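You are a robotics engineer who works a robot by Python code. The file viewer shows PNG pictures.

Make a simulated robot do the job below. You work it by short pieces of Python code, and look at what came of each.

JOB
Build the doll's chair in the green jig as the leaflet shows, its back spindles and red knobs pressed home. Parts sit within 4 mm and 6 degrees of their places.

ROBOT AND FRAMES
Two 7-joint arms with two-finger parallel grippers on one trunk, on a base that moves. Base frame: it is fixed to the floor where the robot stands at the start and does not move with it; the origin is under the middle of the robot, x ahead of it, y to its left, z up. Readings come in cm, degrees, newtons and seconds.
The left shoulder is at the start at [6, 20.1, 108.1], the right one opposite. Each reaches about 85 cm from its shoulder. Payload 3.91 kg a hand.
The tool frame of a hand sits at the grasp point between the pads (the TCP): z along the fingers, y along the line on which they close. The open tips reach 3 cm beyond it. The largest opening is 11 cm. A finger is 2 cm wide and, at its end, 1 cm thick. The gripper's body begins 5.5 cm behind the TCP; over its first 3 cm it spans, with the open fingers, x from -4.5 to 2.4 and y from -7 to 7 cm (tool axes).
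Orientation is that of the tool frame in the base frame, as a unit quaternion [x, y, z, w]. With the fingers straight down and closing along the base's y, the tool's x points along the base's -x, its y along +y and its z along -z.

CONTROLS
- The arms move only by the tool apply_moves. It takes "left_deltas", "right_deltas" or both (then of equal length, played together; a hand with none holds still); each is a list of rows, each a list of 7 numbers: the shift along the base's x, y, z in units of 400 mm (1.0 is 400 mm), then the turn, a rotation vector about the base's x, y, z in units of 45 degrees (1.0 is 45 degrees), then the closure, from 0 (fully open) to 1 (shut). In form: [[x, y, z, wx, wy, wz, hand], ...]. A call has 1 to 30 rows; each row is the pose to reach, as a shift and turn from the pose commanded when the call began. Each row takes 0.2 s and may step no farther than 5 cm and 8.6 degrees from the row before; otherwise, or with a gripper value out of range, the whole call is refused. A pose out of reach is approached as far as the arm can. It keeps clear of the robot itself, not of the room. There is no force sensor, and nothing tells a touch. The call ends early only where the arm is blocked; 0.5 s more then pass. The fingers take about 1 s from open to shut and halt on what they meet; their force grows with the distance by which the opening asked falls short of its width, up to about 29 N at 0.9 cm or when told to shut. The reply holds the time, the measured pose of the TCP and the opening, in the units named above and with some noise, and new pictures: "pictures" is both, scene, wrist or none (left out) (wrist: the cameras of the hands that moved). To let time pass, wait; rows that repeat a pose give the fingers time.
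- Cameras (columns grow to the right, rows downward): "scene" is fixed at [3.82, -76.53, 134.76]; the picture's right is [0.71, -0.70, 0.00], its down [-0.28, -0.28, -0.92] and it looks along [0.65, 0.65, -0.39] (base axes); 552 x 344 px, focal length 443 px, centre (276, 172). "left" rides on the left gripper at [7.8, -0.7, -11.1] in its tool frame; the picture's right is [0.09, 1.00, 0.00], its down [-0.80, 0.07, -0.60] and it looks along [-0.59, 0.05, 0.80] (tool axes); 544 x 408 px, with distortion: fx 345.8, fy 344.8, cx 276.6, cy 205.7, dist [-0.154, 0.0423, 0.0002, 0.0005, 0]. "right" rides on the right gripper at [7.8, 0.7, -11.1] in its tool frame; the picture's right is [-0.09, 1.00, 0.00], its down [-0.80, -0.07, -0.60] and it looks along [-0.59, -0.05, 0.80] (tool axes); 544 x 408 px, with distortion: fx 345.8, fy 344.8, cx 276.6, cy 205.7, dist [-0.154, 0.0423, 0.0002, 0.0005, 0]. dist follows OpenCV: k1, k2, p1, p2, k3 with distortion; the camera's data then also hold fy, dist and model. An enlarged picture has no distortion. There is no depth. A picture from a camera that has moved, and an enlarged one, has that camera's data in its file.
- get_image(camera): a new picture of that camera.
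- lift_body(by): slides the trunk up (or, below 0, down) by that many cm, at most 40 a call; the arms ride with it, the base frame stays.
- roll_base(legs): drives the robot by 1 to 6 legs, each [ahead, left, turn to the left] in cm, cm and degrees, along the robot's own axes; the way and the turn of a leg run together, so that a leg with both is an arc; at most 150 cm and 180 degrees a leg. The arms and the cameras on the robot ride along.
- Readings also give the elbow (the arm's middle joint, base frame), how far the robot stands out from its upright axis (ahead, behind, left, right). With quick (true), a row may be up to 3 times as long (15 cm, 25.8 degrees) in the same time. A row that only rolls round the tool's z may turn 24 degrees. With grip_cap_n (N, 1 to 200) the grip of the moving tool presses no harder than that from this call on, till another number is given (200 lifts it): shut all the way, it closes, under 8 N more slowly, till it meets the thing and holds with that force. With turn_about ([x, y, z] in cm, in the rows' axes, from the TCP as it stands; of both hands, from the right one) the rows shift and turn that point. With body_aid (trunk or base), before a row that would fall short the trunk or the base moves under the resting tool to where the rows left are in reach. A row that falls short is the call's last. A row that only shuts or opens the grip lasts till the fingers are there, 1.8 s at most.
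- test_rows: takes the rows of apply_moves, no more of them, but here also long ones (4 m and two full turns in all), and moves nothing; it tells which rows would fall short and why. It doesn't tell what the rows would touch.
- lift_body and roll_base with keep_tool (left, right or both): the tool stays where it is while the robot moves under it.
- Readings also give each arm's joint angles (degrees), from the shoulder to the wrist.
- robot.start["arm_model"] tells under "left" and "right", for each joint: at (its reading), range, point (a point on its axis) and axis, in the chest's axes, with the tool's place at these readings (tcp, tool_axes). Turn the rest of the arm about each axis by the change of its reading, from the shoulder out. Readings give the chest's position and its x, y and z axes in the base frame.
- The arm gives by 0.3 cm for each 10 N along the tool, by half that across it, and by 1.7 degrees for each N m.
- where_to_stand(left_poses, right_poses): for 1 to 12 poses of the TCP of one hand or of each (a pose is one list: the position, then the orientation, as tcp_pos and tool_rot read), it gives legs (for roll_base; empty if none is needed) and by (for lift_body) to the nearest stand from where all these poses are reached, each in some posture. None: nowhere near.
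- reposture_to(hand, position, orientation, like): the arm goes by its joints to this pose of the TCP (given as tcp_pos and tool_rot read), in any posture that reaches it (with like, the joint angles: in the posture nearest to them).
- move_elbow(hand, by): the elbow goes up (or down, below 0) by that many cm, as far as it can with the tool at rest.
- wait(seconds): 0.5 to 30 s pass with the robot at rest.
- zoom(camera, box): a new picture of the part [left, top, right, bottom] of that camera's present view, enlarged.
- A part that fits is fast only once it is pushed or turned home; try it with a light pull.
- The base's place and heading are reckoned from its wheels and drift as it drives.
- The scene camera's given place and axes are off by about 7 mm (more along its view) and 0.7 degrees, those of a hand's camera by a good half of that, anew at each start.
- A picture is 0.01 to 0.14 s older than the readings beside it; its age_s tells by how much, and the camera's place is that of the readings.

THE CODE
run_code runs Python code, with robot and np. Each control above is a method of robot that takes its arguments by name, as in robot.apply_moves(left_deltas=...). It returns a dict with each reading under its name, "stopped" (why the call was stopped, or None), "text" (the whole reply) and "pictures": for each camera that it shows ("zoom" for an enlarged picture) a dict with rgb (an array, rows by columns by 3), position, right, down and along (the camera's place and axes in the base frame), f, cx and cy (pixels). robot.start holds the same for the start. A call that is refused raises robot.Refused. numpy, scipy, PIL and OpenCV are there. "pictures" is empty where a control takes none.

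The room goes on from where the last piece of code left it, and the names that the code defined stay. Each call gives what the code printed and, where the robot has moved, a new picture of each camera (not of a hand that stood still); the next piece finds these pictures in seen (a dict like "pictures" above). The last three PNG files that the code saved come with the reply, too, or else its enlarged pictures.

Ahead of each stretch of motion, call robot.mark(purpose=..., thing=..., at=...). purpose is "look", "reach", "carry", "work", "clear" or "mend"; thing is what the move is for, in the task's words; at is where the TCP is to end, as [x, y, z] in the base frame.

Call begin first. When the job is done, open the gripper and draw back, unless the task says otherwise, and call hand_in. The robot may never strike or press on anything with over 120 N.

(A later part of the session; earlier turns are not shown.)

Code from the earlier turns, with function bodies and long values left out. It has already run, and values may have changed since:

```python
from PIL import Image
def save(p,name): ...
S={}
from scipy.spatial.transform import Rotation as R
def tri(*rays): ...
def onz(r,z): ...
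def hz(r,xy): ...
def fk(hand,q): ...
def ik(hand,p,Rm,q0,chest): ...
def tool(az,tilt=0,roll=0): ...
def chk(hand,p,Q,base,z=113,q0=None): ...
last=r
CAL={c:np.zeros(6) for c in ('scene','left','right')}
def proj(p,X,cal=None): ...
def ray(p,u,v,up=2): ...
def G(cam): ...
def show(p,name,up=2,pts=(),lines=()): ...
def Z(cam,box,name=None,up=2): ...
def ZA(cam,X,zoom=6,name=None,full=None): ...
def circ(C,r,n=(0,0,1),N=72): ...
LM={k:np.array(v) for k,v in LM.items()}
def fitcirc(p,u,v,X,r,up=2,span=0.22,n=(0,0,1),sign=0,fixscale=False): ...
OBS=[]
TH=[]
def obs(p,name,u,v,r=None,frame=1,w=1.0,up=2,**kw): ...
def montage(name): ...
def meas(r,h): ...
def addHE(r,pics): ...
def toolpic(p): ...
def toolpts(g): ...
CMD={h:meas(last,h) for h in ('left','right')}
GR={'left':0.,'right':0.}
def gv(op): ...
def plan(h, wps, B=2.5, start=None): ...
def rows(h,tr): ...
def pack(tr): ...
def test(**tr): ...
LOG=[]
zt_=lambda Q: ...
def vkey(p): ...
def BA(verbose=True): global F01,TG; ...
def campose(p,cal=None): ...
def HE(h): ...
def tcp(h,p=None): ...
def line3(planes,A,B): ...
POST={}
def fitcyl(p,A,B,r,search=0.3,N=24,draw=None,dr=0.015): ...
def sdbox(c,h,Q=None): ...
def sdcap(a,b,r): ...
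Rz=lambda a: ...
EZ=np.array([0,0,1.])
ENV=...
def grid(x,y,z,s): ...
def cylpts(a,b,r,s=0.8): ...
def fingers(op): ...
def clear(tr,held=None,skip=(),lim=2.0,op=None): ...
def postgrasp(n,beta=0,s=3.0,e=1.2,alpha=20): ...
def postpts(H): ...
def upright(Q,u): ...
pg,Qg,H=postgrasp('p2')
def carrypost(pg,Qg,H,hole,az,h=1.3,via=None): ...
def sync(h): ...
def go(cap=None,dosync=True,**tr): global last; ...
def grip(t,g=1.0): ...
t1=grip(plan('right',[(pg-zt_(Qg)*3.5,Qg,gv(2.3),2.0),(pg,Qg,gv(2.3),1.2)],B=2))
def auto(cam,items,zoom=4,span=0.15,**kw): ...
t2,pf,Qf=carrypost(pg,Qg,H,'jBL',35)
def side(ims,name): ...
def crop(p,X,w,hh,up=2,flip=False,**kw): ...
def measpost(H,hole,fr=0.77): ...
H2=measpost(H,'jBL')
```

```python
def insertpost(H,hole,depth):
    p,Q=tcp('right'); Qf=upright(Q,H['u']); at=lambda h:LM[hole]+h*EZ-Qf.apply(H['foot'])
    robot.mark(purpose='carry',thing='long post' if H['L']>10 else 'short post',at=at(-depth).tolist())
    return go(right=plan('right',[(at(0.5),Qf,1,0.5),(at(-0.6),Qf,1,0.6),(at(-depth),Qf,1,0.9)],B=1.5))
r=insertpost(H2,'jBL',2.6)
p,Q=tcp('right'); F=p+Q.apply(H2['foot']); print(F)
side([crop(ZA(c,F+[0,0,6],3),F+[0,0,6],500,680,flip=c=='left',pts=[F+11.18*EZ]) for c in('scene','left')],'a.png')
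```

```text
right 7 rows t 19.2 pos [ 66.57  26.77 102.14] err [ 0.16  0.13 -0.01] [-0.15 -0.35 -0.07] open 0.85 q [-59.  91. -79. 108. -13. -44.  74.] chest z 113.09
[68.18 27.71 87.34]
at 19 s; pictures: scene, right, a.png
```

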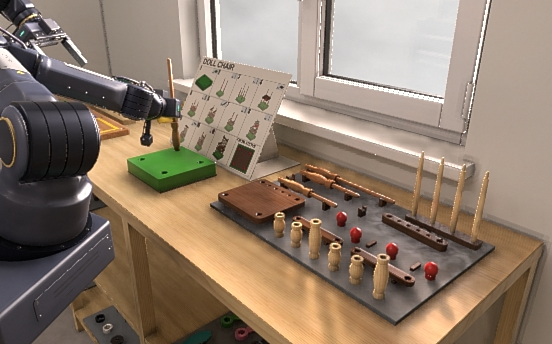

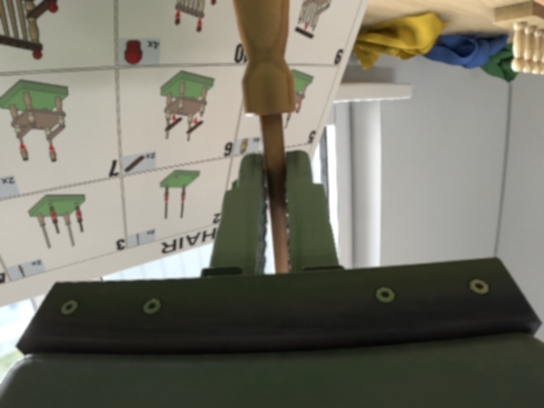

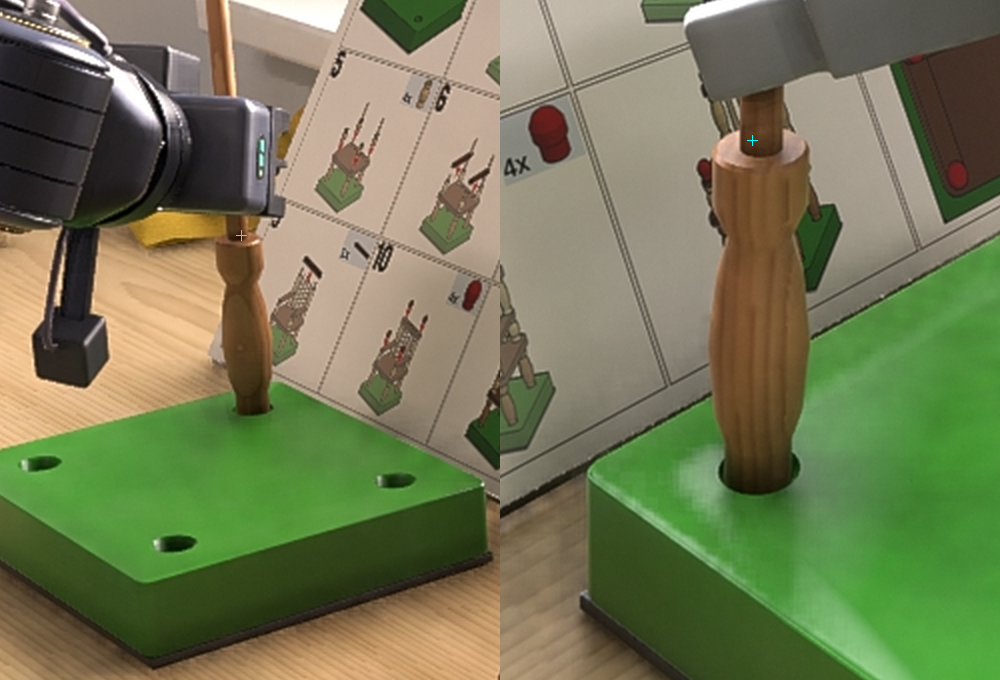

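```python
from scipy.spatial.transform import Slerp
def addpost(hole,L):
    ENV['P'+hole+'b']=sdcap(LM[hole],LM[hole]+8.2*EZ,1.15); ENV['P'+hole]=sdcap(LM[hole]+8.2*EZ,LM[hole]+(8.2+L)*EZ,.5)
def topost(n,beta,e,hole,via=None,op=2.1):
    p,Q=CMD['right']; pg,Qg,H=postgrasp(n,beta,e=e); sl=Slerp([0,1],R.concatenate([Q,Qg])); zz=zt_(Q); hb=np.r_[zz[:2],0]/np.linalg.norm(zz[:2])
    v=via or [[60,6,106],[73,-14,102]]
    t=plan('right',[(p-hb*4.5+[0,0,1],Q,gv(3),2.5),(v[0],sl(.3),gv(3)),(v[1],sl(.72),gv(op)),(pg-zt_(Qg)*5.5,Qg,gv(op)),(pg-zt_(Qg)*3.5,Qg,gv(op),2)])
    return t,pg,Qg,H
addpost('jBL',17.2)
p,Q=CMD['right']; GR['right']=gv(3)
t,pg,Qg,H=topost('p4',9,1.0,'jBL'); clear(t,lim=2.5); clear([(pg,Qg,gv(2.1))],skip=('p4',)); test(right=t)
```

```text
clear: {('fing', 'PjBLb'): (2.18, 0), ('fing', 'PjBL'): (0.92, 0), ('body', 'sill'): (1.34, 21), ('fing', 'p3'): (1.67, 21), ('fing', 'p3b'): (1.81, 21), ('fing', 'p4'): (1.79, 21)}
clear: {('body', 'sill'): (0.66, 0), ('fing', 'table'): (1.03, 0), ('fing', 'tray'): (0.33, 0), ('fing', 'p3'): (0.76, 0), ('fing', 'p3b'): (0.58, 0), ('fing', 'p4b'): (1.72, 0)}
22 rows: right hand would fall short: row 15, 16, 17, 18, 19, 20, 21, 22 (row 15: joint 7 at its end (1 is at the shoulder); short by 0.6 cm and 1.0 degrees; another posture of the arm reaches the last pose; with body_aid the robot looks for a place from which the rows are in reach)
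at 19 s; pictures: scene
```

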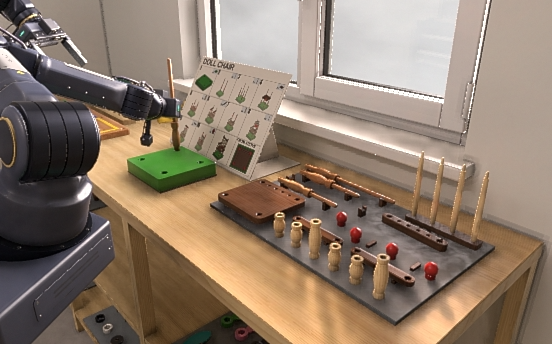

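```python
def tst(**tr):
    a,n=pack(tr); r=robot.test_rows(**a); return n,r['text'][:230]
p,Q=CMD['right']; pg,Qg,H=postgrasp('p4',12,e=0.95); sl=Slerp([0,1],R.concatenate([Q,Qg])); zz=zt_(Q); hb=np.r_[zz[:2],0]/np.linalg.norm(zz[:2])
opts={'rev':[([61,4,109],sl(.32)),([73,-13,103],sl(.7))],
 'rev2':[([63,10,106],sl(.2)),([73,-12,103],sl(.6))],
 'a':[([62,17,104],tool(0,62)),([70,-5,104],tool(-40,25))],
 'b':[([61,19,103],tool(-5,60)),([68,-2,104],tool(-45,25))],
 'c':[([64,12,106],tool(5,70)),([72,-8,104],tool(-35,40))]}
for k,v in opts.items():
    t=plan('right',[(p-hb*4.5+[0,0,1],Q,gv(3),2.5),(v[0][0],v[0][1],gv(3)),(v[1][0],v[1][1],gv(2)),(pg-zt_(Qg)*5.5,Qg,gv(2)),(pg-zt_(Qg)*3.5,Qg,gv(2),2)])
    print(k,tst(right=t))
S['Lsill']=Z('left',[230,110,420,260],'a.png')
```

```text
rev (22, 'right hand would fall short: row 16, 17, 18, 19, 20, 21, 22 (row 16: joint 7 at its end (1 is at the shoulder); short by 3.4 cm and 9.0 degrees; another posture of the arm reaches the last pose; with body_aid the robot looks for a')
rev2 (22, 'right hand would fall short: row 15, 16, 17, 18, 19, 20, 21, 22 (row 15: joint 7 at its end (1 is at the shoulder); short by 0.3 cm and 1.0 degrees; another posture of the arm reaches the last pose; with body_aid the robot looks f')
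a (25, 'every row is in reach')
b (25, 'every row is in reach')
c (25, 'every row is in reach')
at 19 s; pictures: scene, a.png
```

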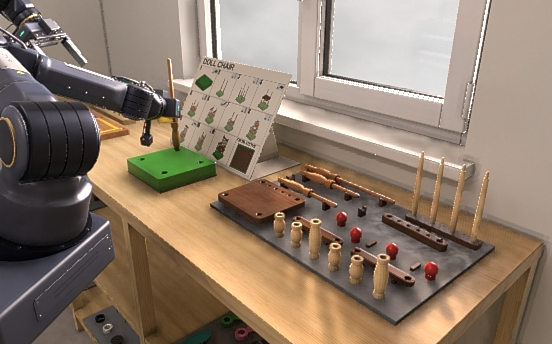

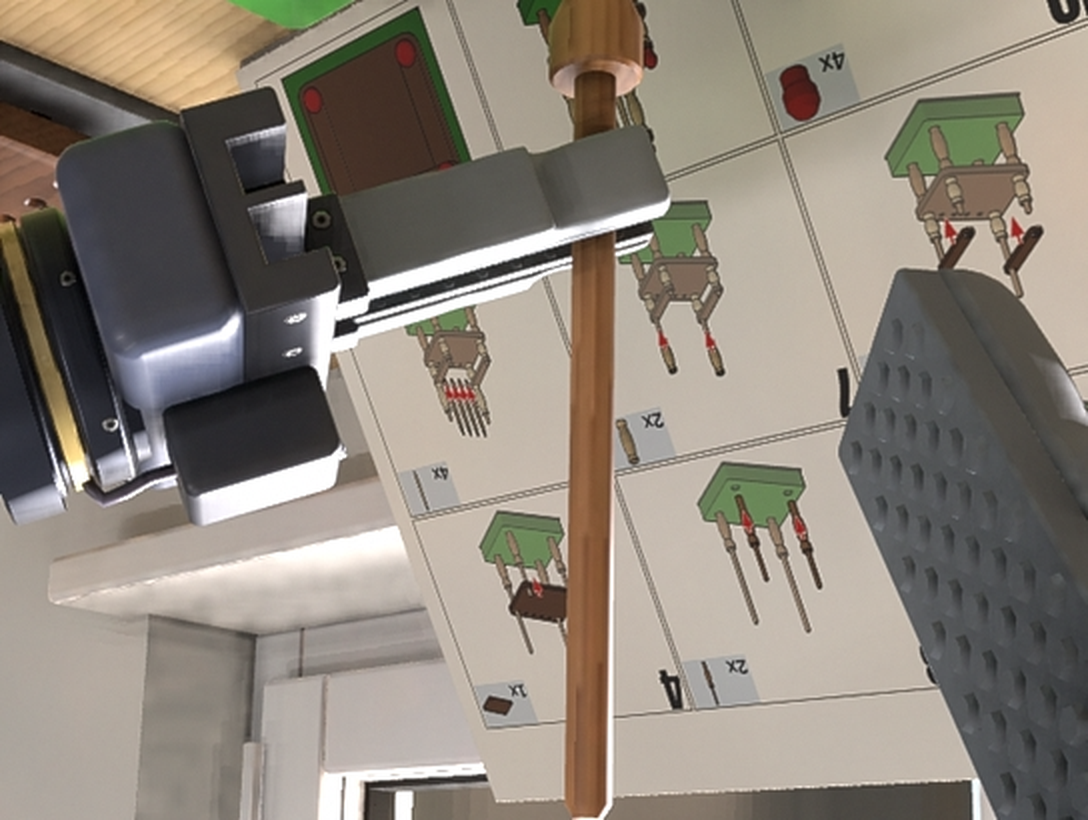

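```python
w,e=tri(ray(S['Lsill'],50,600),ray(S['sill'],836,364)); print('sill corner',w,e, onz(ray(S['Lsill'],408,527),w[2]))
tp=toolpic(S['Lf'])
for uv in [(47,456),(1017,511)]:
    o,d=ray(tp,*uv,) if False else (None,None)
o,M=campose(tp,CAL['left'])
for uv in [(47,456),(1017,511),(0,625),(1087,682)]:
    x=((np.array(uv)+.5)/2-.5-[tp['cx'],tp['cy']])/tp['f']; d=M@[*x,1]; print(o+d*(2.13-o[0])/d[0])
ENV['sill']=sdbox([w[0]+4.5+63*0.04,w[1]+63,w[2]-1.6],[4.5,64,1.6],Rz(-2.3))
BODY=np.concatenate([grid((-2.3,2.4),(-5.5,5.5),(-11.5,-5.5),0.9),grid((-4.5,-2.3),(-2.5,2.5),(-10,-5.5),0.9),cylpts([0,0,-11],[0,0,-25],4.6,1.2),grid((6.5,11.3),(-2.5,2.5),(-15,-10),1.2),grid((2,8),(-1.5,1.5),(-15,-12),1.5)])
v=opts['b']
t=plan('right',[(p-hb*4.5+[0,0,1],Q,gv(3),2.5),(v[0][0],v[0][1],gv(3)),(v[1][0],v[1][1],gv(2)),(pg-zt_(Qg)*5.5,Qg,gv(2)),(pg-zt_(Qg)*3.5,Qg,gv(2),2)])
clear(t,lim=3); clear([(pg,Qg,gv(2))],skip=('p4',))
```

```text
sill corner [ 92.66 -43.84  97.82] [0.18, 0.18] [ 94.96 -11.71  97.82]
[ 2.13 -5.59 -5.5 ]
[ 2.13  5.57 -5.45]
[ 2.13 -4.81 -7.5 ]
[ 2.13  5.08 -7.55]
clear: {('fing', 'PjBLb'): (2.17, 0), ('fing', 'PjBL'): (0.92, 0), ('fing', 'p3'): (1.59, 24), ('fing', 'p3b'): (1.74, 24), ('fing', 'p4'): (1.81, 24)}
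clear: {('fing', 'table'): (0.99, 0), ('fing', 'tray'): (0.29, 0), ('fing', 'p3'): (0.67, 0), ('fing', 'p3b'): (0.62, 0), ('fing', 'p4b'): (1.74, 0)}
at 19 s; pictures: none, as the robot has not moved
```

```python
robot.mark(purpose='clear',thing='long post',at=(p-hb*4.5+[0,0,1]).tolist())
r=go(right=[(p,Q,gv(3))],dosync=False)
robot.mark(purpose='reach',thing='long post',at=pg.tolist())
r=go(right=t)
def fitpost(X,z0,z1,r=0.5,search=0.5,zoom=4,cams=('scene','left'),name=None,top=None):
    A=np.array([X[0],X[1],z0]);B=np.array([X[0],X[1],z1]); pl=[];ims=[]
    for cam in cams:
        P=ZA(cam,(A+B)/2,zoom); d=[]; pl.append(fitcyl(P,A,B,r,search,draw=d)); ims.append(crop(P,(A+B)/2,200,680,flip=cam=='left',lines=d,pts=[[X[0],X[1],z] for z in (top or [])]))
    return line3(pl,A,B),ims
(A,B),ims=fitpost(LM['jBL'],99.5,113,zoom=3,top=[98.1,115.3]); print(A,B,LM['jBL']); side(ims,'a.png')
S['R4p']=Z('right',[120,20,390,280]); show(S['R4p'],'b.png',lines=[np.array(POST[k]) for k in('p1','p3','p4')])
```

```text
right 1 rows t 20.0 pos [ 66.61  26.77 102.18] err [0.04 0.   0.03] [-0.07  0.04 -0.  ] open 3.05 q [-59.  91. -79. 108. -14. -44.  74.] chest z 113.09
right 25 rows t 26.1 pos [ 85.16 -20.68  93.99] err [-0.07  0.06  0.12] [-0.09 -0.21 -0.12] open 2.1 q [ 36.  56. -31.  46.  39.  63.  59.] chest z 113.0
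[67.91 27.6  99.5 ] [ 68.04  27.37 113.  ] [67.93 27.62 89.95]
at 26 s; pictures: scene, right, a.png, b.png
```

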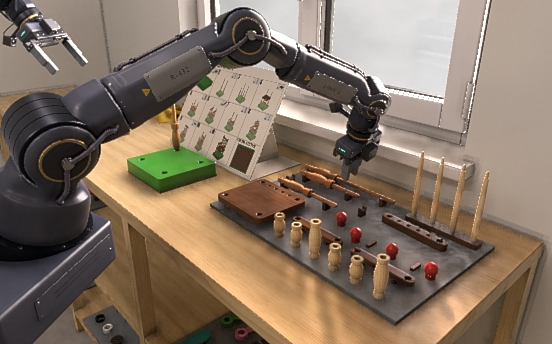

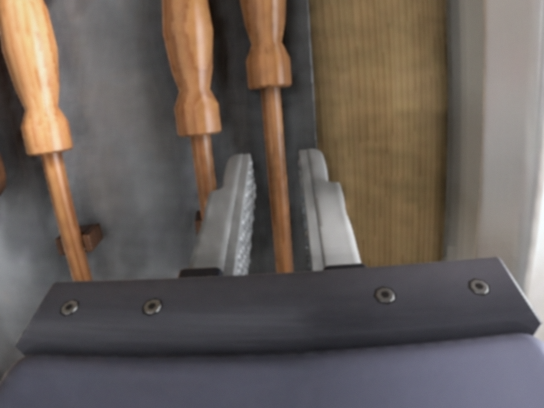

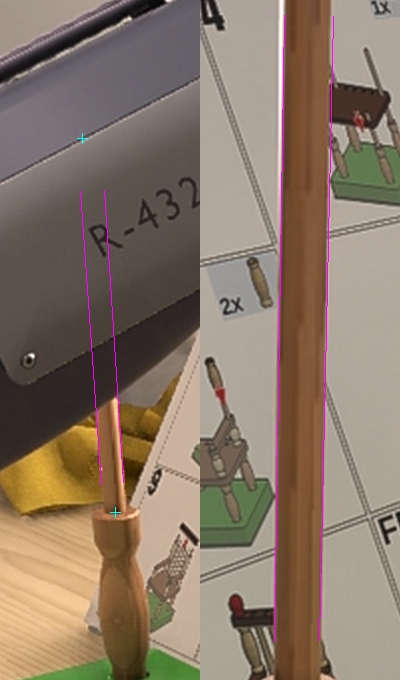

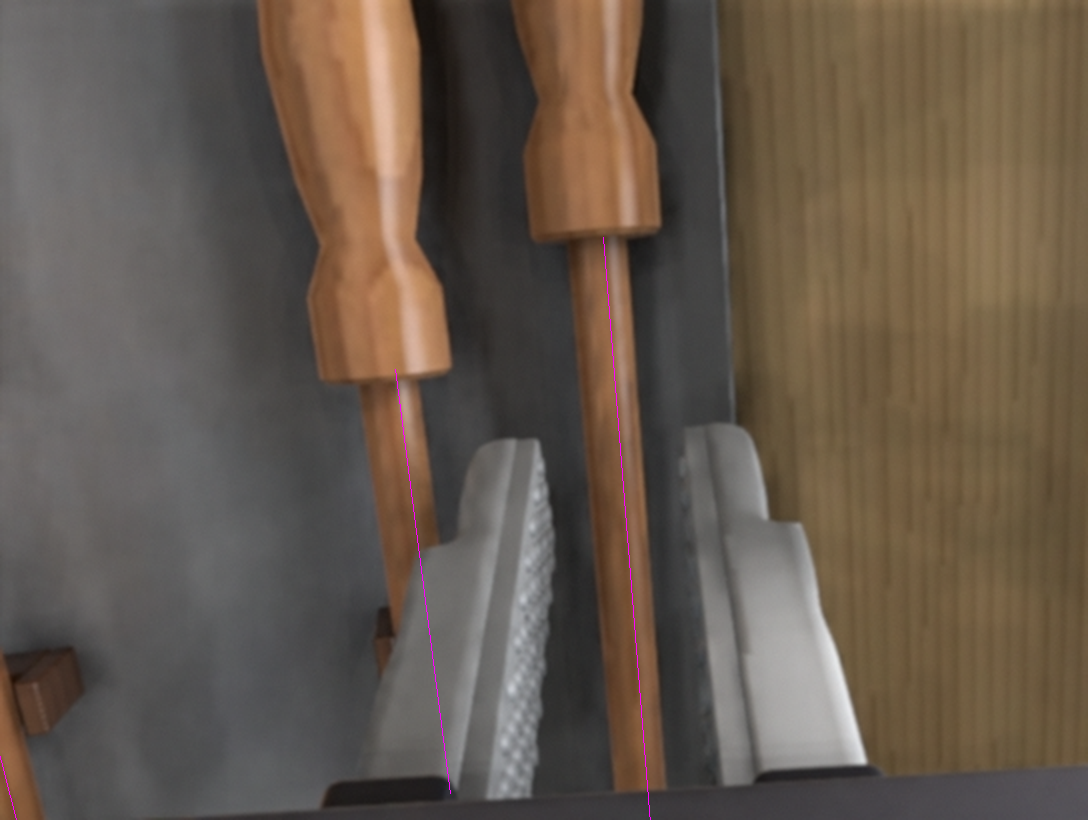

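```python
C,T=POST['p4']; u=(T-C)/np.linalg.norm(T-C)
pl=[fitcyl(S['posts'],C+.6*u,C+12*u,0.5,0.2),fitcyl(S['R4p'],C+.6*u,C+9*u,0.5,0.25)]; print(line3(pl,C,T)); 
pl2=[pl[1],(EZ,88.85)]; POST['p4']=tuple(line3(pl2,C,T)); print(POST['p4'])
pg,Qg,H=postgrasp('p4',12,e=0.97); H['foot']=H['foot']+0.18*H['u']
robot.mark(purpose='reach',thing='long post',at=pg.tolist())
r=go(right=grip(plan('right',[(pg,Qg,gv(2),1.2)],B=1.5)),dosync=False)
def carrypost(pg,Qg,H,hole,az,h=1.3,via=None):
    Qf=upright(tool(az,70),H['u']); pf=LM[hole]+h*EZ-Qf.apply(H['foot'])
    return plan('right',[(pg+[0,0,3.5],Qg,1,2.2)]+[(a,b,1) for a,b in via]+[(pf+[-0.5,-0.5,2.5],Qf,1),(pf,Qf,1,1.6)],start=(pg,Qg)),pf,Qf
t2,pf,Qf=carrypost(pg,Qg,H,'jBR',10,via=[([76,-13,103],tool(-62,12)),([66,2,109],tool(-20,45))]); print(len(t2),pf)
clear(t2[2:],postpts(H),skip=('p4','p4b'),op=1,lim=4); print(tst(right=t2))
```

```text
[array([ 86.55, -15.93,  88.93]), array([ 85.22, -33.06,  88.92])]
(array([ 86.56, -15.93,  88.85]), array([ 85.23, -33.06,  88.85]))
right 6 rows t 28.0 pos [ 85.89 -19.49  90.68] err [ 0.02  0.09 -0.03] [-0.07 -0.06  0.08] open 0.83 q [ 36.  60. -30.  44.  40.  61.  60.] chest z 113.0
23 [ 65.33  14.9  105.94]
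clear: {('fing', 'tray'): (3.91, 0), ('fing', 'p3'): (2.1, 0), ('fing', 'p3b'): (1.68, 0), ('held', 'tray'): (3.83, 0), ('held', 'p3'): (3.36, 0), ('held', 'p3b'): (1.63, 0), ('held', 'p1b'): (3.24, 4), ('held', 'seat'): (3.32, 5), ('held', 'jig'): (1.3, 20)}
(23, 'every row is in reach')
at 28 s; pictures: scene, right
```

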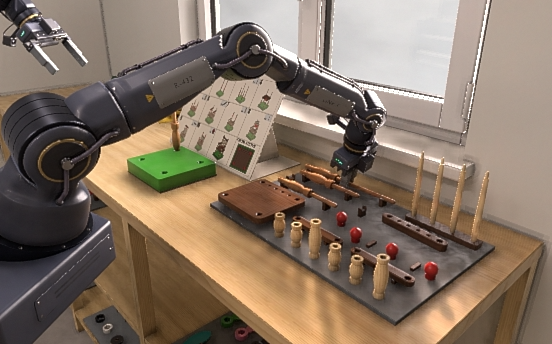

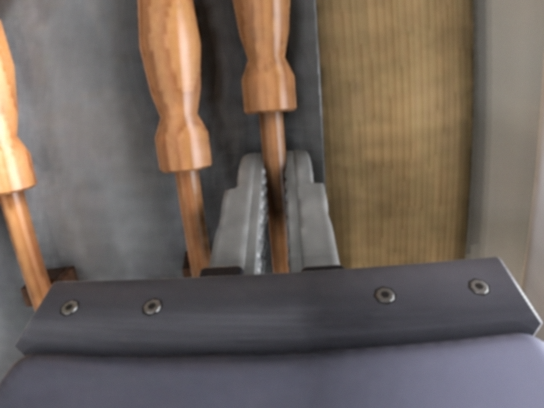

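```python
robot.mark(purpose='carry',thing='long post',at=pf.tolist())
r=go(right=t2); del ENV['p4'],ENV['p4b']; print(last['right_elbow'])
def regleft(items=(('jFL',.95),('jFR',.95)),verbose=True):
    # is the left camera still where its reading says?
    full=G('left'); out=[]
    for n,r_ in items:
        P=ZA('left',LM[n],4,full=full); u,v=proj(P,LM[n])[0]; c,rr,E=fitcirc(P,u,v,LM[n],r_,1,0.15); out.append((c-[u,v])*np.linalg.norm(LM[n]-P['position'])/P['f'])
    if verbose: print('left residuals',out,full['position'])
regleft((('jFL',.95),('jFR',.95),('jBR',.95)))
H2=measpost(H,'jBR')
```

```text
right 23 rows t 33.8 pos [ 65.43  14.87 105.87] err [ 0.1  -0.03 -0.06] [-0.24  0.11 -0.04] open 0.83 q [-66.  86. -83. 121.  -8. -27.  76.] chest z 113.28
[19.18, 20.61, 125.78]
left residuals [array([-0.1 ,  0.15]), array([-0.1 ,  0.12]), array([-0.14,  0.13])] [ 39.37  55.62 119.56]
[0.755, 0.77] [67.18 15.03 91.57] [67.2  15.06 93.77]
[0.5, 0.5] [ 67.19  15.07 110.17] [ 67.19  15.11 118.84]
pred [67.28 15.14 91.17] [ 0.11  0.24 57.3 ] meas [67.19 15.04 91.17] [ 0.    0.13 57.3 ] to hole [ 0.02  0.2  -1.23]
at 34 s; pictures: scene, right, a.png
```

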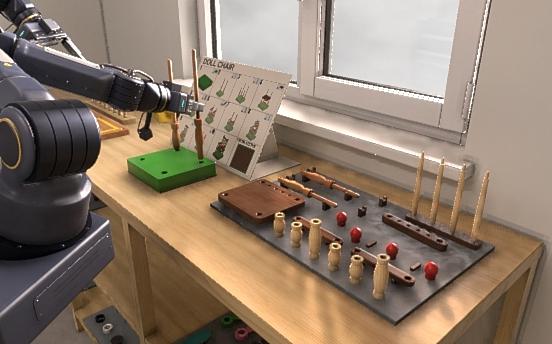

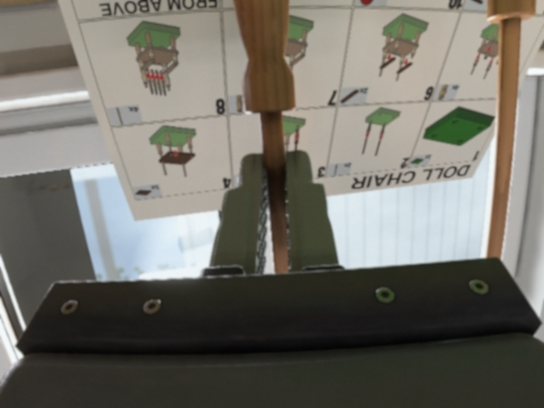

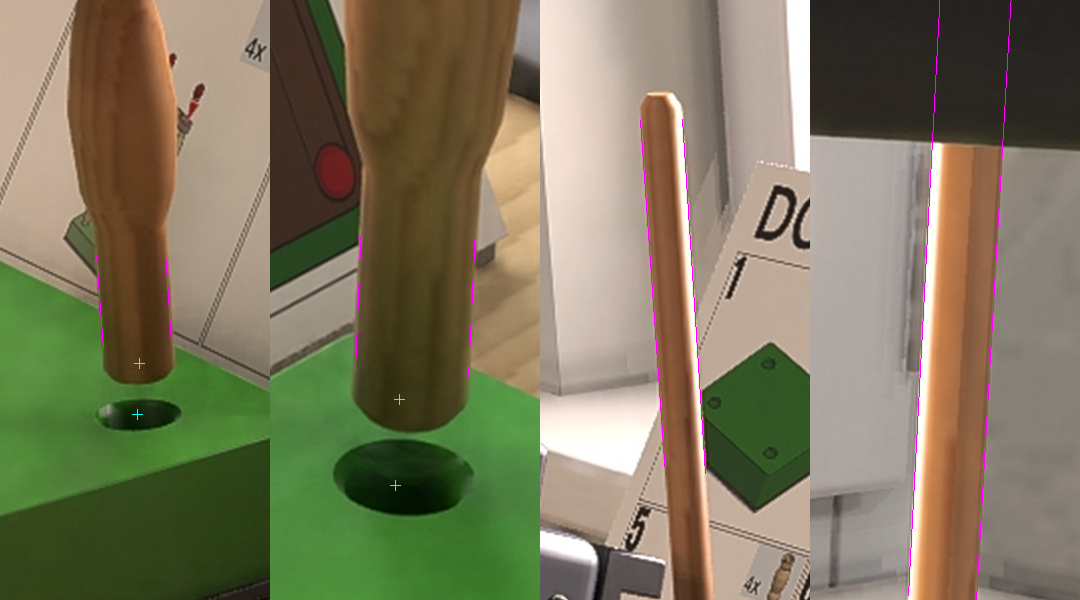

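```python
auto('left',[('jFL',.95),('jFR',.95),('jBR',.95)],span=0.25); TH.clear()
for o in OBS:
    p=o['p']
    if p['cam']=='left' and p['position'][1]>50: print(o['name'],p['position'],p['along']*100,np.round((o['uv']-[p['cx'],p['cy']])/p['f']*40,3))
for l in LOG: print(l)
```

```text
jFL [ 39.47  55.65 119.5 ] [ 56.01 -79.34 -23.84] [ -0.55 -21.69]
jFR [ 39.47  55.65 119.5 ] [ 56.01 -79.34 -23.84] [ -6.98 -15.83]
jBL [ 39.47  55.65 119.5 ] [ 56.01 -79.34 -23.84] [  7.08 -16.64]
jBR [ 39.47  55.65 119.5 ] [ 56.01 -79.34 -23.84] [  0.11 -12.37]
sFL [ 39.47  55.65 119.5 ] [ 56.01 -79.34 -23.84] [-10.09  -9.5 ]
jFL [ 39.34  55.69 119.49] [ 56.08 -79.31 -23.75] [ -0.59 -21.61]
jFR [ 39.34  55.69 119.49] [ 56.08 -79.31 -23.75] [ -7.01 -15.8 ]
jBR [ 39.34  55.69 119.49] [ 56.08 -79.31 -23.75] [  0.09 -12.36]
jBL [ 39.34  55.69 119.49] [ 56.08 -79.31 -23.75] [  7.04 -16.6 ]
jFL [ 39.37  55.62 119.56] [ 55.91 -79.45 -23.68] [ -0.57 -21.61]
jFR [ 39.37  55.62 119.56] [ 55.91 -79.45 -23.68] [ -7.  -15.8]
jBR [ 39.37  55.62 119.56] [ 55.91 -79.45 -23.68] [  0.09 -12.36]
('right', array([-0.23,  0.  , -0.11]), array([-0.19,  0.1 ,  0.03]))
('left', array([-0.22, -0.13, -0.05]), array([0.27, 0.04, 0.06]))
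('right', array([-0.07,  0.04, -0.1 ]), array([ 0.38, -0.  ,  0.05]))
('right', array([-0.1 , -0.15, -0.07]), array([-0.16,  0.61, -0.04]))
('right', array([ 0.16,  0.13, -0.01]), array([-0.15, -0.35, -0.07]))
('right', array([0.04, 0.  , 0.03]), array([-0.07,  0.04, -0.  ]))
('right', array([-0.07,  0.06,  0.12]), array([-0.09, -0.21, -0.12]))
('right', array([ 0.02,  0.09, -0.03]), array([-0.07, -0.06,  0.08]))
('right', array([ 0.1 , -0.03, -0.06]), array([-0.24,  0.11, -0.04]))
at 34 s; pictures: 170_zoom.png, 171_zoom.png, 172_zoom.png
```

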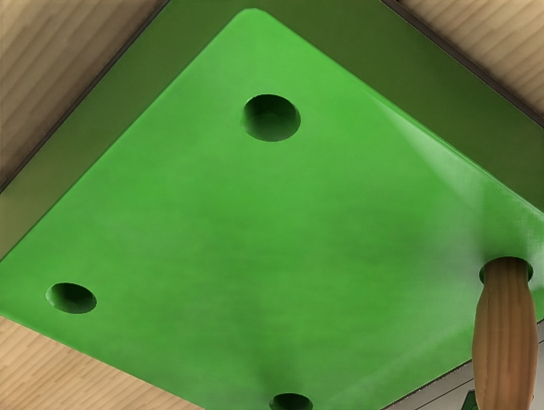

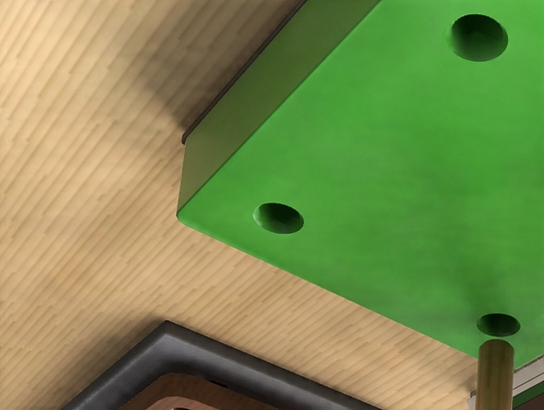

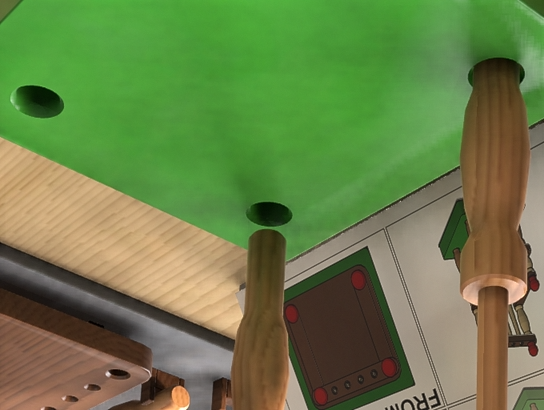

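```python
BA(False); print(CAL,[LM[k] for k in ('jFL','jFR','jBR','jBL')])
FIX={'left':{k:OBS[-1]['p'][k] for k in('position','right','down','along')}}
def G(cam):
    p=robot.get_image(camera=cam)['pictures'][cam]; p['cam']=cam; p.update(FIX.get(cam,{})); return p
def Z(cam,box,name=None,up=2):
    p=robot.zoom(camera=cam,box=[float(b) for b in box])['pictures']['zoom']; p['cam']=cam; p.update(FIX.get(cam,{}))
    if name: show(p,name,up)
    return p
def go(cap=None,gain=0.0,**tr):
    global last
    a,n=pack(tr)
    if cap: a['grip_cap_n']=cap
    r=robot.apply_moves(pictures='wrist',**a); last=r
    for h,t in tr.items():
        FIX.pop(h,None)
        CMD[h]=(t[-1][0],t[-1][1]); GR[h]=t[-1][2]; pic=r['pictures'][h]; pic['cam']=h; p,Q=tcp(h,pic); p2,Q2=meas(r,h); p=(2*p+p2)/3; Q=R.concatenate([Q,Q2]).mean()
        e=(p-CMD[h][0],np.degrees((Q*CMD[h][1].inv()).as_rotvec())); LOG.append((h,*e))
        print(h,n,'rows t',r['clock'],'pos',p,'err',e[0],e[1],'open',r[h+'_opening'],'q',np.round(r[h+'_joint angles']),'chest z',r['chest position'][2])
        if gain: CMD[h]=(CMD[h][0]+gain*e[0],R.from_rotvec(np.radians(gain*e[1]))*CMD[h][1])
    if r['stopped'] or 'short' in r['text']: print('STOPPED',r['stopped'],r['text'])
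    return r
def measpost(H,hole,fr=0.77):
    p,Q=CMD['right']; F=p+Q.apply(H['foot']); u=Q.apply(H['u']); out=[];ims=[]
    for (s0,s1,rr,zm) in ((0.4,2.6,fr,6),((11+H['L']-2.6,11+H['L']-0.6) if H['L']<10 else (19,24.5))+(0.5,5)):
        pl=[]
        for cam in ('scene','left'):
            P=ZA(cam,F+u*(s0+s1)/2,zm); d=[]
            pl.append(fitcyl(P,F+s0*u,F+s1*u,rr,0.45,draw=d)); ims.append(crop(P,F+u*(s0+s1)/2,270,600,flip=cam=='left',lines=d,pts=[LM[hole],F]))
        A,B=line3(pl,F+s0*u,F+s1*u); out.append((A+B)/2); print([q[2] for q in pl],A,B)
    side(ims,'a.png'); u2=out[1]-out[0]; u2/=np.linalg.norm(u2); F2=out[0]-1.5*u2
    print('pred',F,u*57.3,'meas',F2,u2*57.3,'to hole',LM[hole]-F2)
    return dict(foot=Q.inv().apply(F2-p),u=Q.inv().apply(u2),L=H['L'])
def insertpost(H,hole,depth):
    p,Q=CMD['right']; Qf=upright(Q,H['u']); at=lambda h:LM[hole]+h*EZ-Qf.apply(H['foot'])
    robot.mark(purpose='carry',thing='long post' if H['L']>10 else 'short post',at=at(-depth).tolist())
    return go(right=plan('right',[(at(0.5),Qf,1,0.5),(at(-0.6),Qf,1,0.6),(at(-depth),Qf,1,0.9)],B=1.5))
H2=measpost(H,'jBR')
r=insertpost(H2,'jBR',2.7)
p,Q=CMD['right']; F=p+Q.apply(H2['foot']); print(F)
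side([crop(ZA(c,F+[0,0,7],3.5),F+[0,0,7],500,680,flip=c=='left',pts=[F+11*EZ,[*LM['jBL'][:2],97.9]]) for c in('scene','left')],'a.png')
```

```text
{'scene': array([ 0.01,  0.01, -0.  , -0.36,  1.17, -0.71]), 'left': array([-0.  , -0.  ,  0.  ,  0.32, -0.27,  0.09]), 'right': array([ 0.  , -0.  , -0.  ,  0.05, -0.39, -0.12])} [array([56.95, 28.26, 89.97]), array([56.22, 15.87, 89.97]), array([67.2 , 15.23, 89.97]), array([67.92, 27.62, 89.97])]
[0.755, 0.785] [67.25 15.14 91.57] [67.26 15.16 93.77]
[0.5, 0.5] [ 67.27  15.16 110.17] [ 67.25  15.21 115.67]
pred [67.28 15.14 91.17] [ 0.11  0.24 57.3 ] meas [67.25 15.15 91.17] [ 0.01  0.09 57.3 ] to hole [-0.06  0.08 -1.2 ]
right 7 rows t 35.4 pos [ 65.28  14.96 102.02] err [-0.1   0.03  0.05] [-0.01 -0.08 -0.01] open 0.83 q [-64.  94. -79. 120.  -2. -29.  76.] chest z 113.28
[67.2  15.23 87.27]
at 35 s; pictures: scene, right, a.png
```

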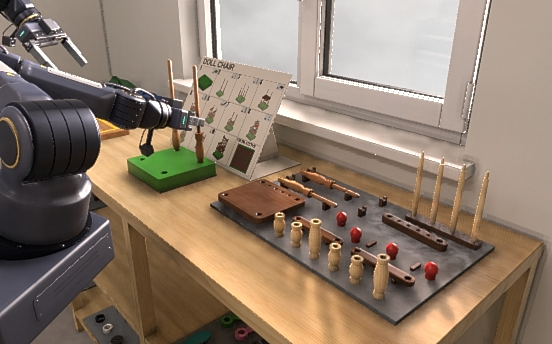

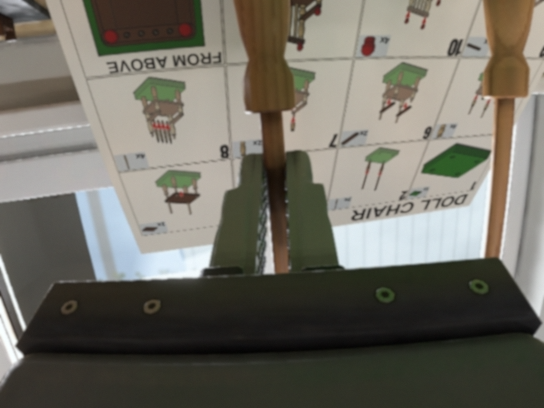

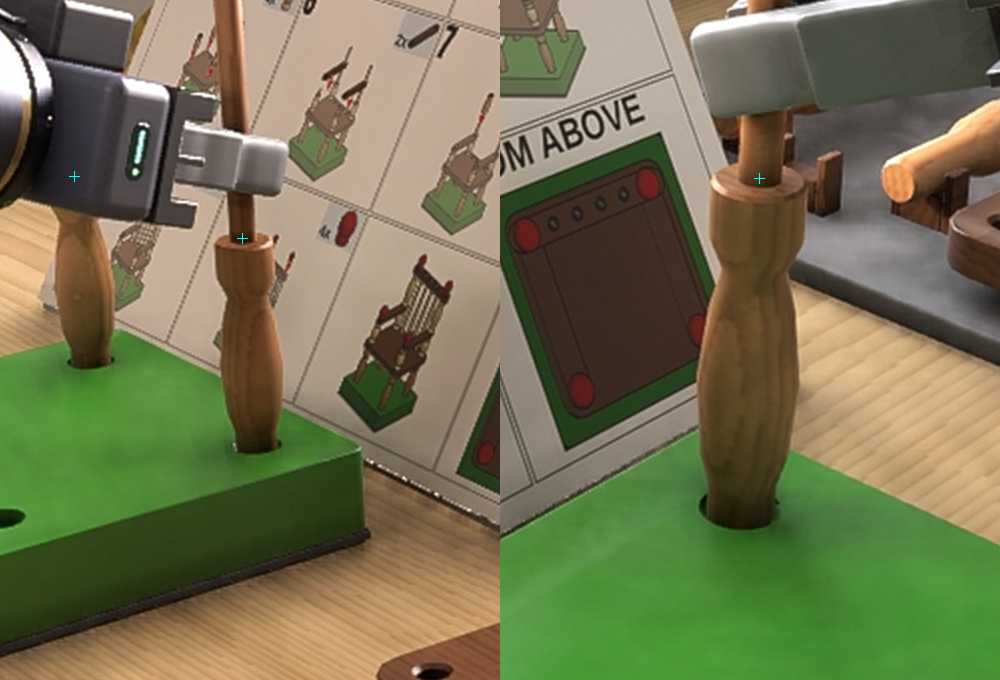

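```python
addpost('jBR',17.2)
p,Q=CMD['right']; zz=zt_(Q); hb=np.r_[zz[:2],0]/np.linalg.norm(zz[:2]); GR['right']=gv(3)
pg,Qg,H=postgrasp('p3',4,s=2.6,e=1.1); H['foot']=H['foot']+0.18*H['u']
t=plan('right',[(p-hb*4.5+[0,0,1],Q,gv(3),2.5),([62,5,103],tool(-12,55),gv(3)),([70,-8,103],tool(-50,22),gv(2.4)),(pg-zt_(Qg)*5.5,Qg,gv(2.4)),(pg-zt_(Qg)*3,Qg,gv(2.4),2),(pg,Qg,gv(2.4),1.2)])
clear(t,lim=2.5,skip=('p3',)); print(tst(right=t))
t2,pf,Qf=carrypost(pg,Qg,H,'jFL',15,via=[([72,-13,103],tool(-62,12)),([58,5,109],tool(-20,45))]); print(len(t2),pf)
clear(t2[2:],postpts(H),skip=('p3','p3b'),op=1,lim=4)
def tstlong(h,*trs):
    a=sum(trs,[]); idx=np.unique(np.linspace(0,len(a)-1,min(30,len(a))).round().astype(int)); return tst(**{h:[a[i] for i in idx]})
print(tstlong('right',t,t2))
```

```text
clear: {('fing', 'PjBRb'): (1.98, 0), ('fing', 'PjBR'): (0.98, 0), ('fing', 'tray'): (0.46, 24), ('fing', 'p3b'): (1.3, 24), ('fing', 'table'): (1.16, 24)}
(25, 'every row is in reach')
23 [ 55.23  27.8  105.52]
clear: {('held', 'tray'): (3.97, 0), ('held', 'p1b'): (2.41, 2), ('held', 'seat'): (3.09, 3), ('held', 'jig'): (1.33, 20)}
(30, 'every row is in reach')
at 35 s; pictures: scene
```

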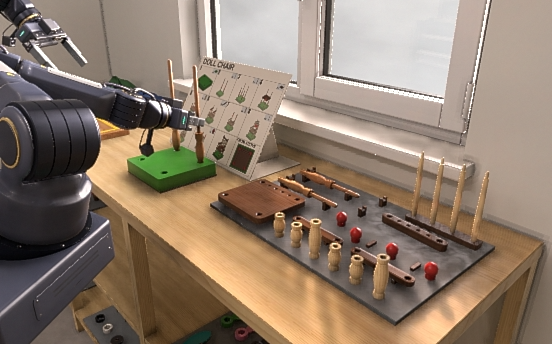

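```python
robot.mark(purpose='clear',thing='long post',at=(p-hb*4.5+[0,0,1]).tolist())
r=go(right=[(p,Q,gv(3))])
robot.mark(purpose='reach',thing='short post',at=pg.tolist())
r=go(right=grip(t))
ZA('scene',pg,4,'a.png');
```

```text
right 1 rows t 36.4 pos [ 65.31  14.92 102.04] err [-0.06 -0.02  0.07] [-0.1  -0.11 -0.  ] open 3.0 q [-64.  93. -79. 120.  -2. -29.  76.] chest z 113.28
right 26 rows t 43.1 pos [ 82.29 -20.66  90.6 ] err [-0.07  0.09 -0.02] [-0.05  0.13 -0.13] open 0.86 q [ 36.  58. -31.  47.  37.  67.  62.] chest z 113.05
at 43 s; pictures: scene, right, a.png
```

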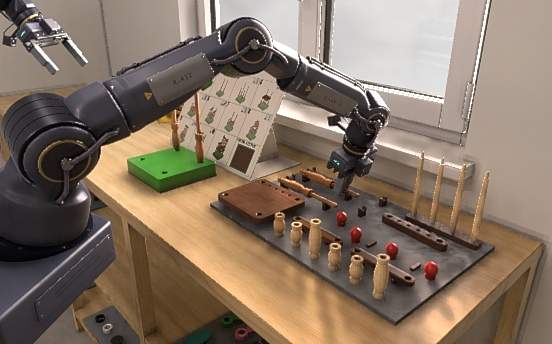

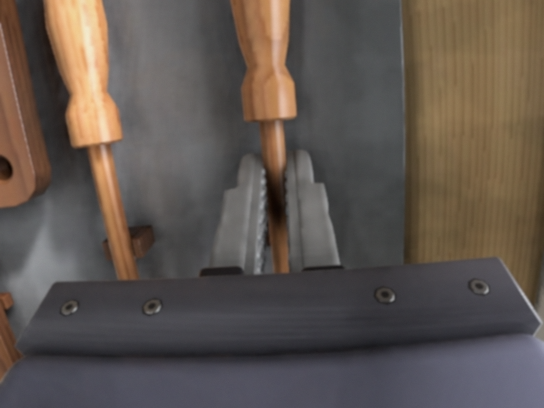

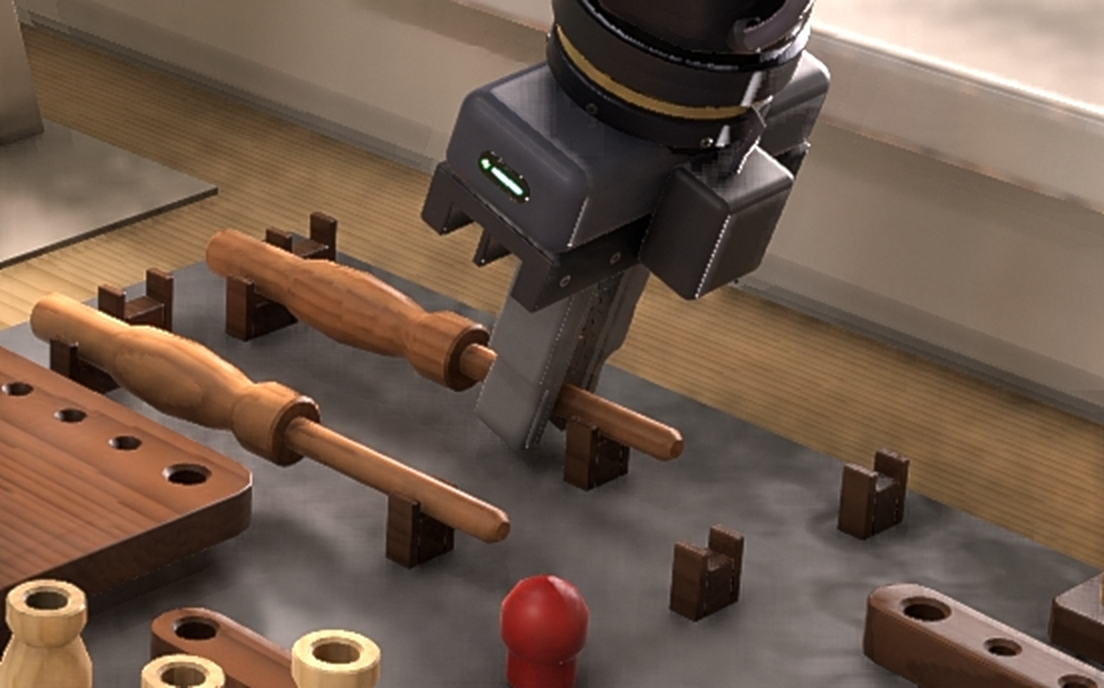

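```python
print(tst(right=t2))
robot.mark(purpose='carry',thing='short post',at=pf.tolist())
r=go(right=t2); del ENV['p3'],ENV['p3b']; print(last['right_elbow'])
regleft((('jFR',.95),))
H2=measpost(H,'jFL')
```

```text
(23, 'every row is in reach')
right 23 rows t 49.1 pos [ 55.03  27.82 105.52] err [-0.2   0.03 -0.  ] [ 0.33 -0.04  0.19] open 0.01 q [-86.  91. -75. 113.  11.  -5.  65.] chest z 113.0
[8.04, 17.47, 124.26]
left residuals [array([ 0.01, -0.  ])] [ 39.37  55.62 119.56]
[0.785, 0.785] [56.73 28.11 91.67] [57.15 27.73 93.87]
[0.515, 0.5] [ 57.39  28.19 107.68] [ 57.41  28.17 109.68]
pred [56.95 28.26 91.27] [ 0.   0.  57.3] meas [56.89 27.89 91.27] [ 1.67  0.94 57.27] to hole [ 0.06  0.36 -1.3 ]
at 49 s; pictures: scene, right, a.png
```

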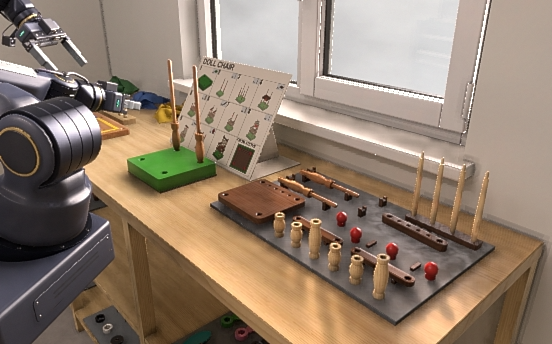

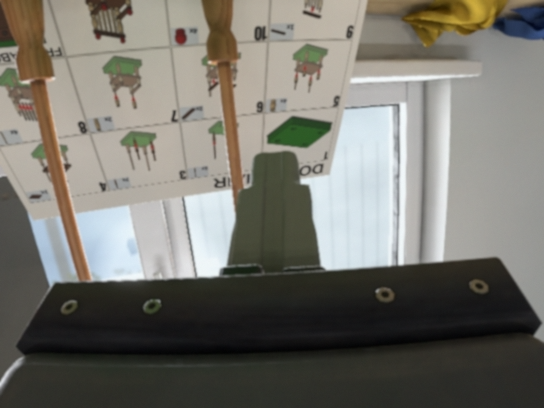

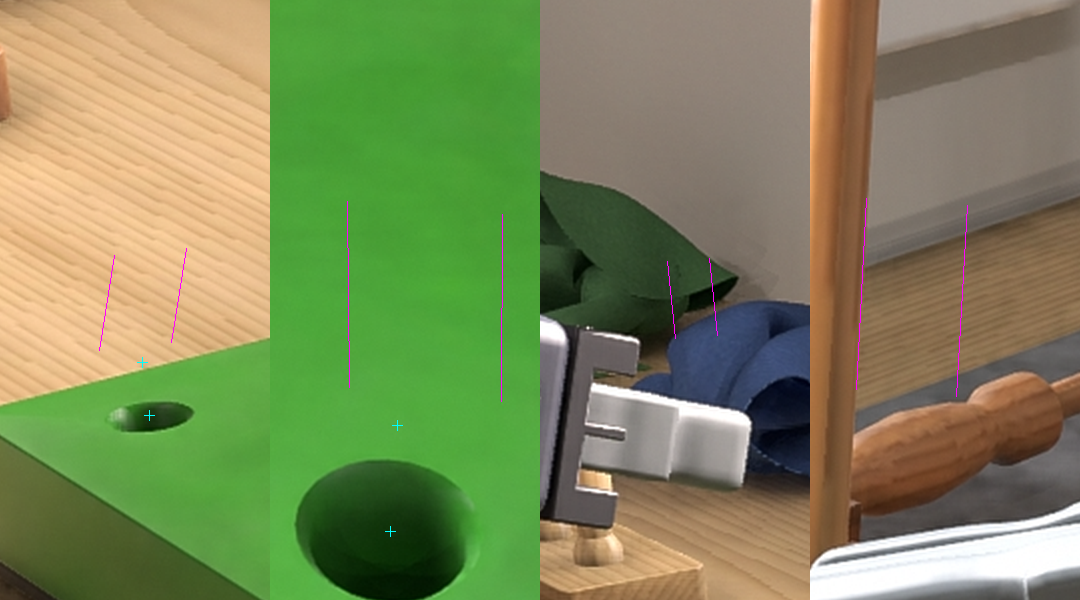

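```python
S['posts2']=Z('scene',[268,155,408,225],'a.png'); show(S['posts2'],'a.png',lines=[np.array(POST[k]) for k in('p1','p3')])
S['Lposts']=ZA('left',[80,-14,89],5); show(S['Lposts'],None,lines=[np.array(POST[k]) for k in('p1','p3')]).rotate(180).save('b.png')
print(t2[0],t2[1],t2[2],[round(x[2],2) for x in t2])
```

```text
(array([ 82.36, -20.75,  91.1 ]), Rotation.from_matrix(array([[ 0.06,  0.99,  0.09],
                            [ 0.94, -0.09,  0.34],
                            [ 0.34,  0.07, -0.94]])), 0.7648532506722686) (array([ 82.27, -20.69,  92.37]), Rotation.from_matrix(array([[ 0.05,  0.99,  0.09],
                            [ 0.94, -0.08,  0.33],
                            [ 0.34,  0.07, -0.94]])), 0.8578250581392551) (array([ 81.58, -20.17,  94.2 ]), Rotation.from_matrix(array([[ 0.02,  1.  ,  0.09],
                            [ 0.95, -0.04,  0.3 ],
                            [ 0.3 ,  0.08, -0.95]])), 0.9542591046256678) [0.76, 0.86, 0.95, 1.0, 1.0, 1.0, 1.0, 1.0, 1.0, 1.0, 1.0, 1.0, 1.0, 1.0, 1.0, 1.0, 1.0, 1.0, 1.0, 1.0, 1.0, 1.0, 1.0]
at 49 s; pictures: a.png, b.png
```

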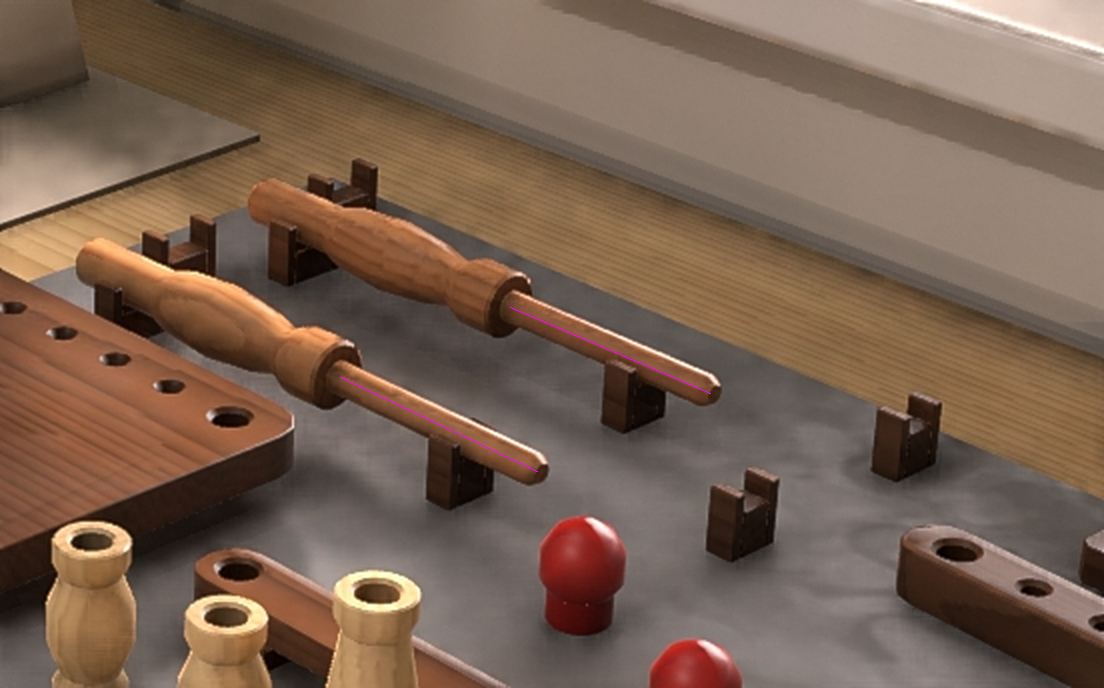

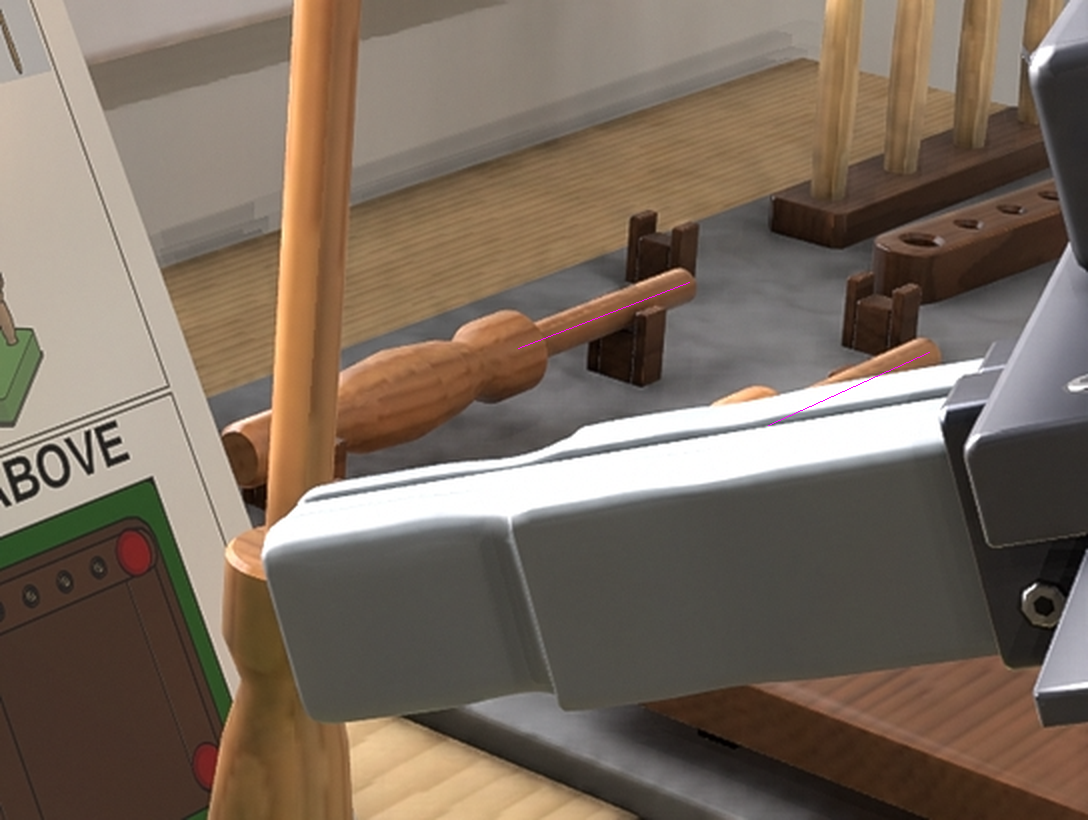

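```python
def shut(t): return [(a,b,1.0) for a,b,g in t]
_cp=carrypost
def carrypost(*a,**k):
    t,pf,Qf=_cp(*a,**k); return shut(t),pf,Qf
pg,Qg,H=postgrasp('p3',4,s=2.6,e=1.1); H['foot']=H['foot']+0.18*H['u']
t=plan('right',[([57,10,106],tool(-15,52),gv(2.4)),([70,-10,103],tool(-55,20),gv(2.4)),(pg-zt_(Qg)*5.5,Qg,gv(2.4)),(pg-zt_(Qg)*3,Qg,gv(2.4),2),(pg,Qg,gv(2.4),1.2)])
clear(t,lim=3,skip=('p3',)); n,txt=tst(right=t); print(n,txt)
if txt.startswith('every'):
    robot.mark(purpose='mend',thing='short post',at=pg.tolist())
    r=go(right=grip(t))
```

```text
clear: {('fing', 'tray'): (0.46, 23), ('fing', 'table'): (1.16, 23)}
24 every row is in reach
right 25 rows t 55.4 pos [ 82.3  -20.71  90.66] err [-0.06  0.04  0.04] [-0.29  0.04  0.02] open 0.86 q [ 33.  61. -43.  47.  48.  70.  59.] chest z 113.07
at 55 s; pictures: scene, right
```

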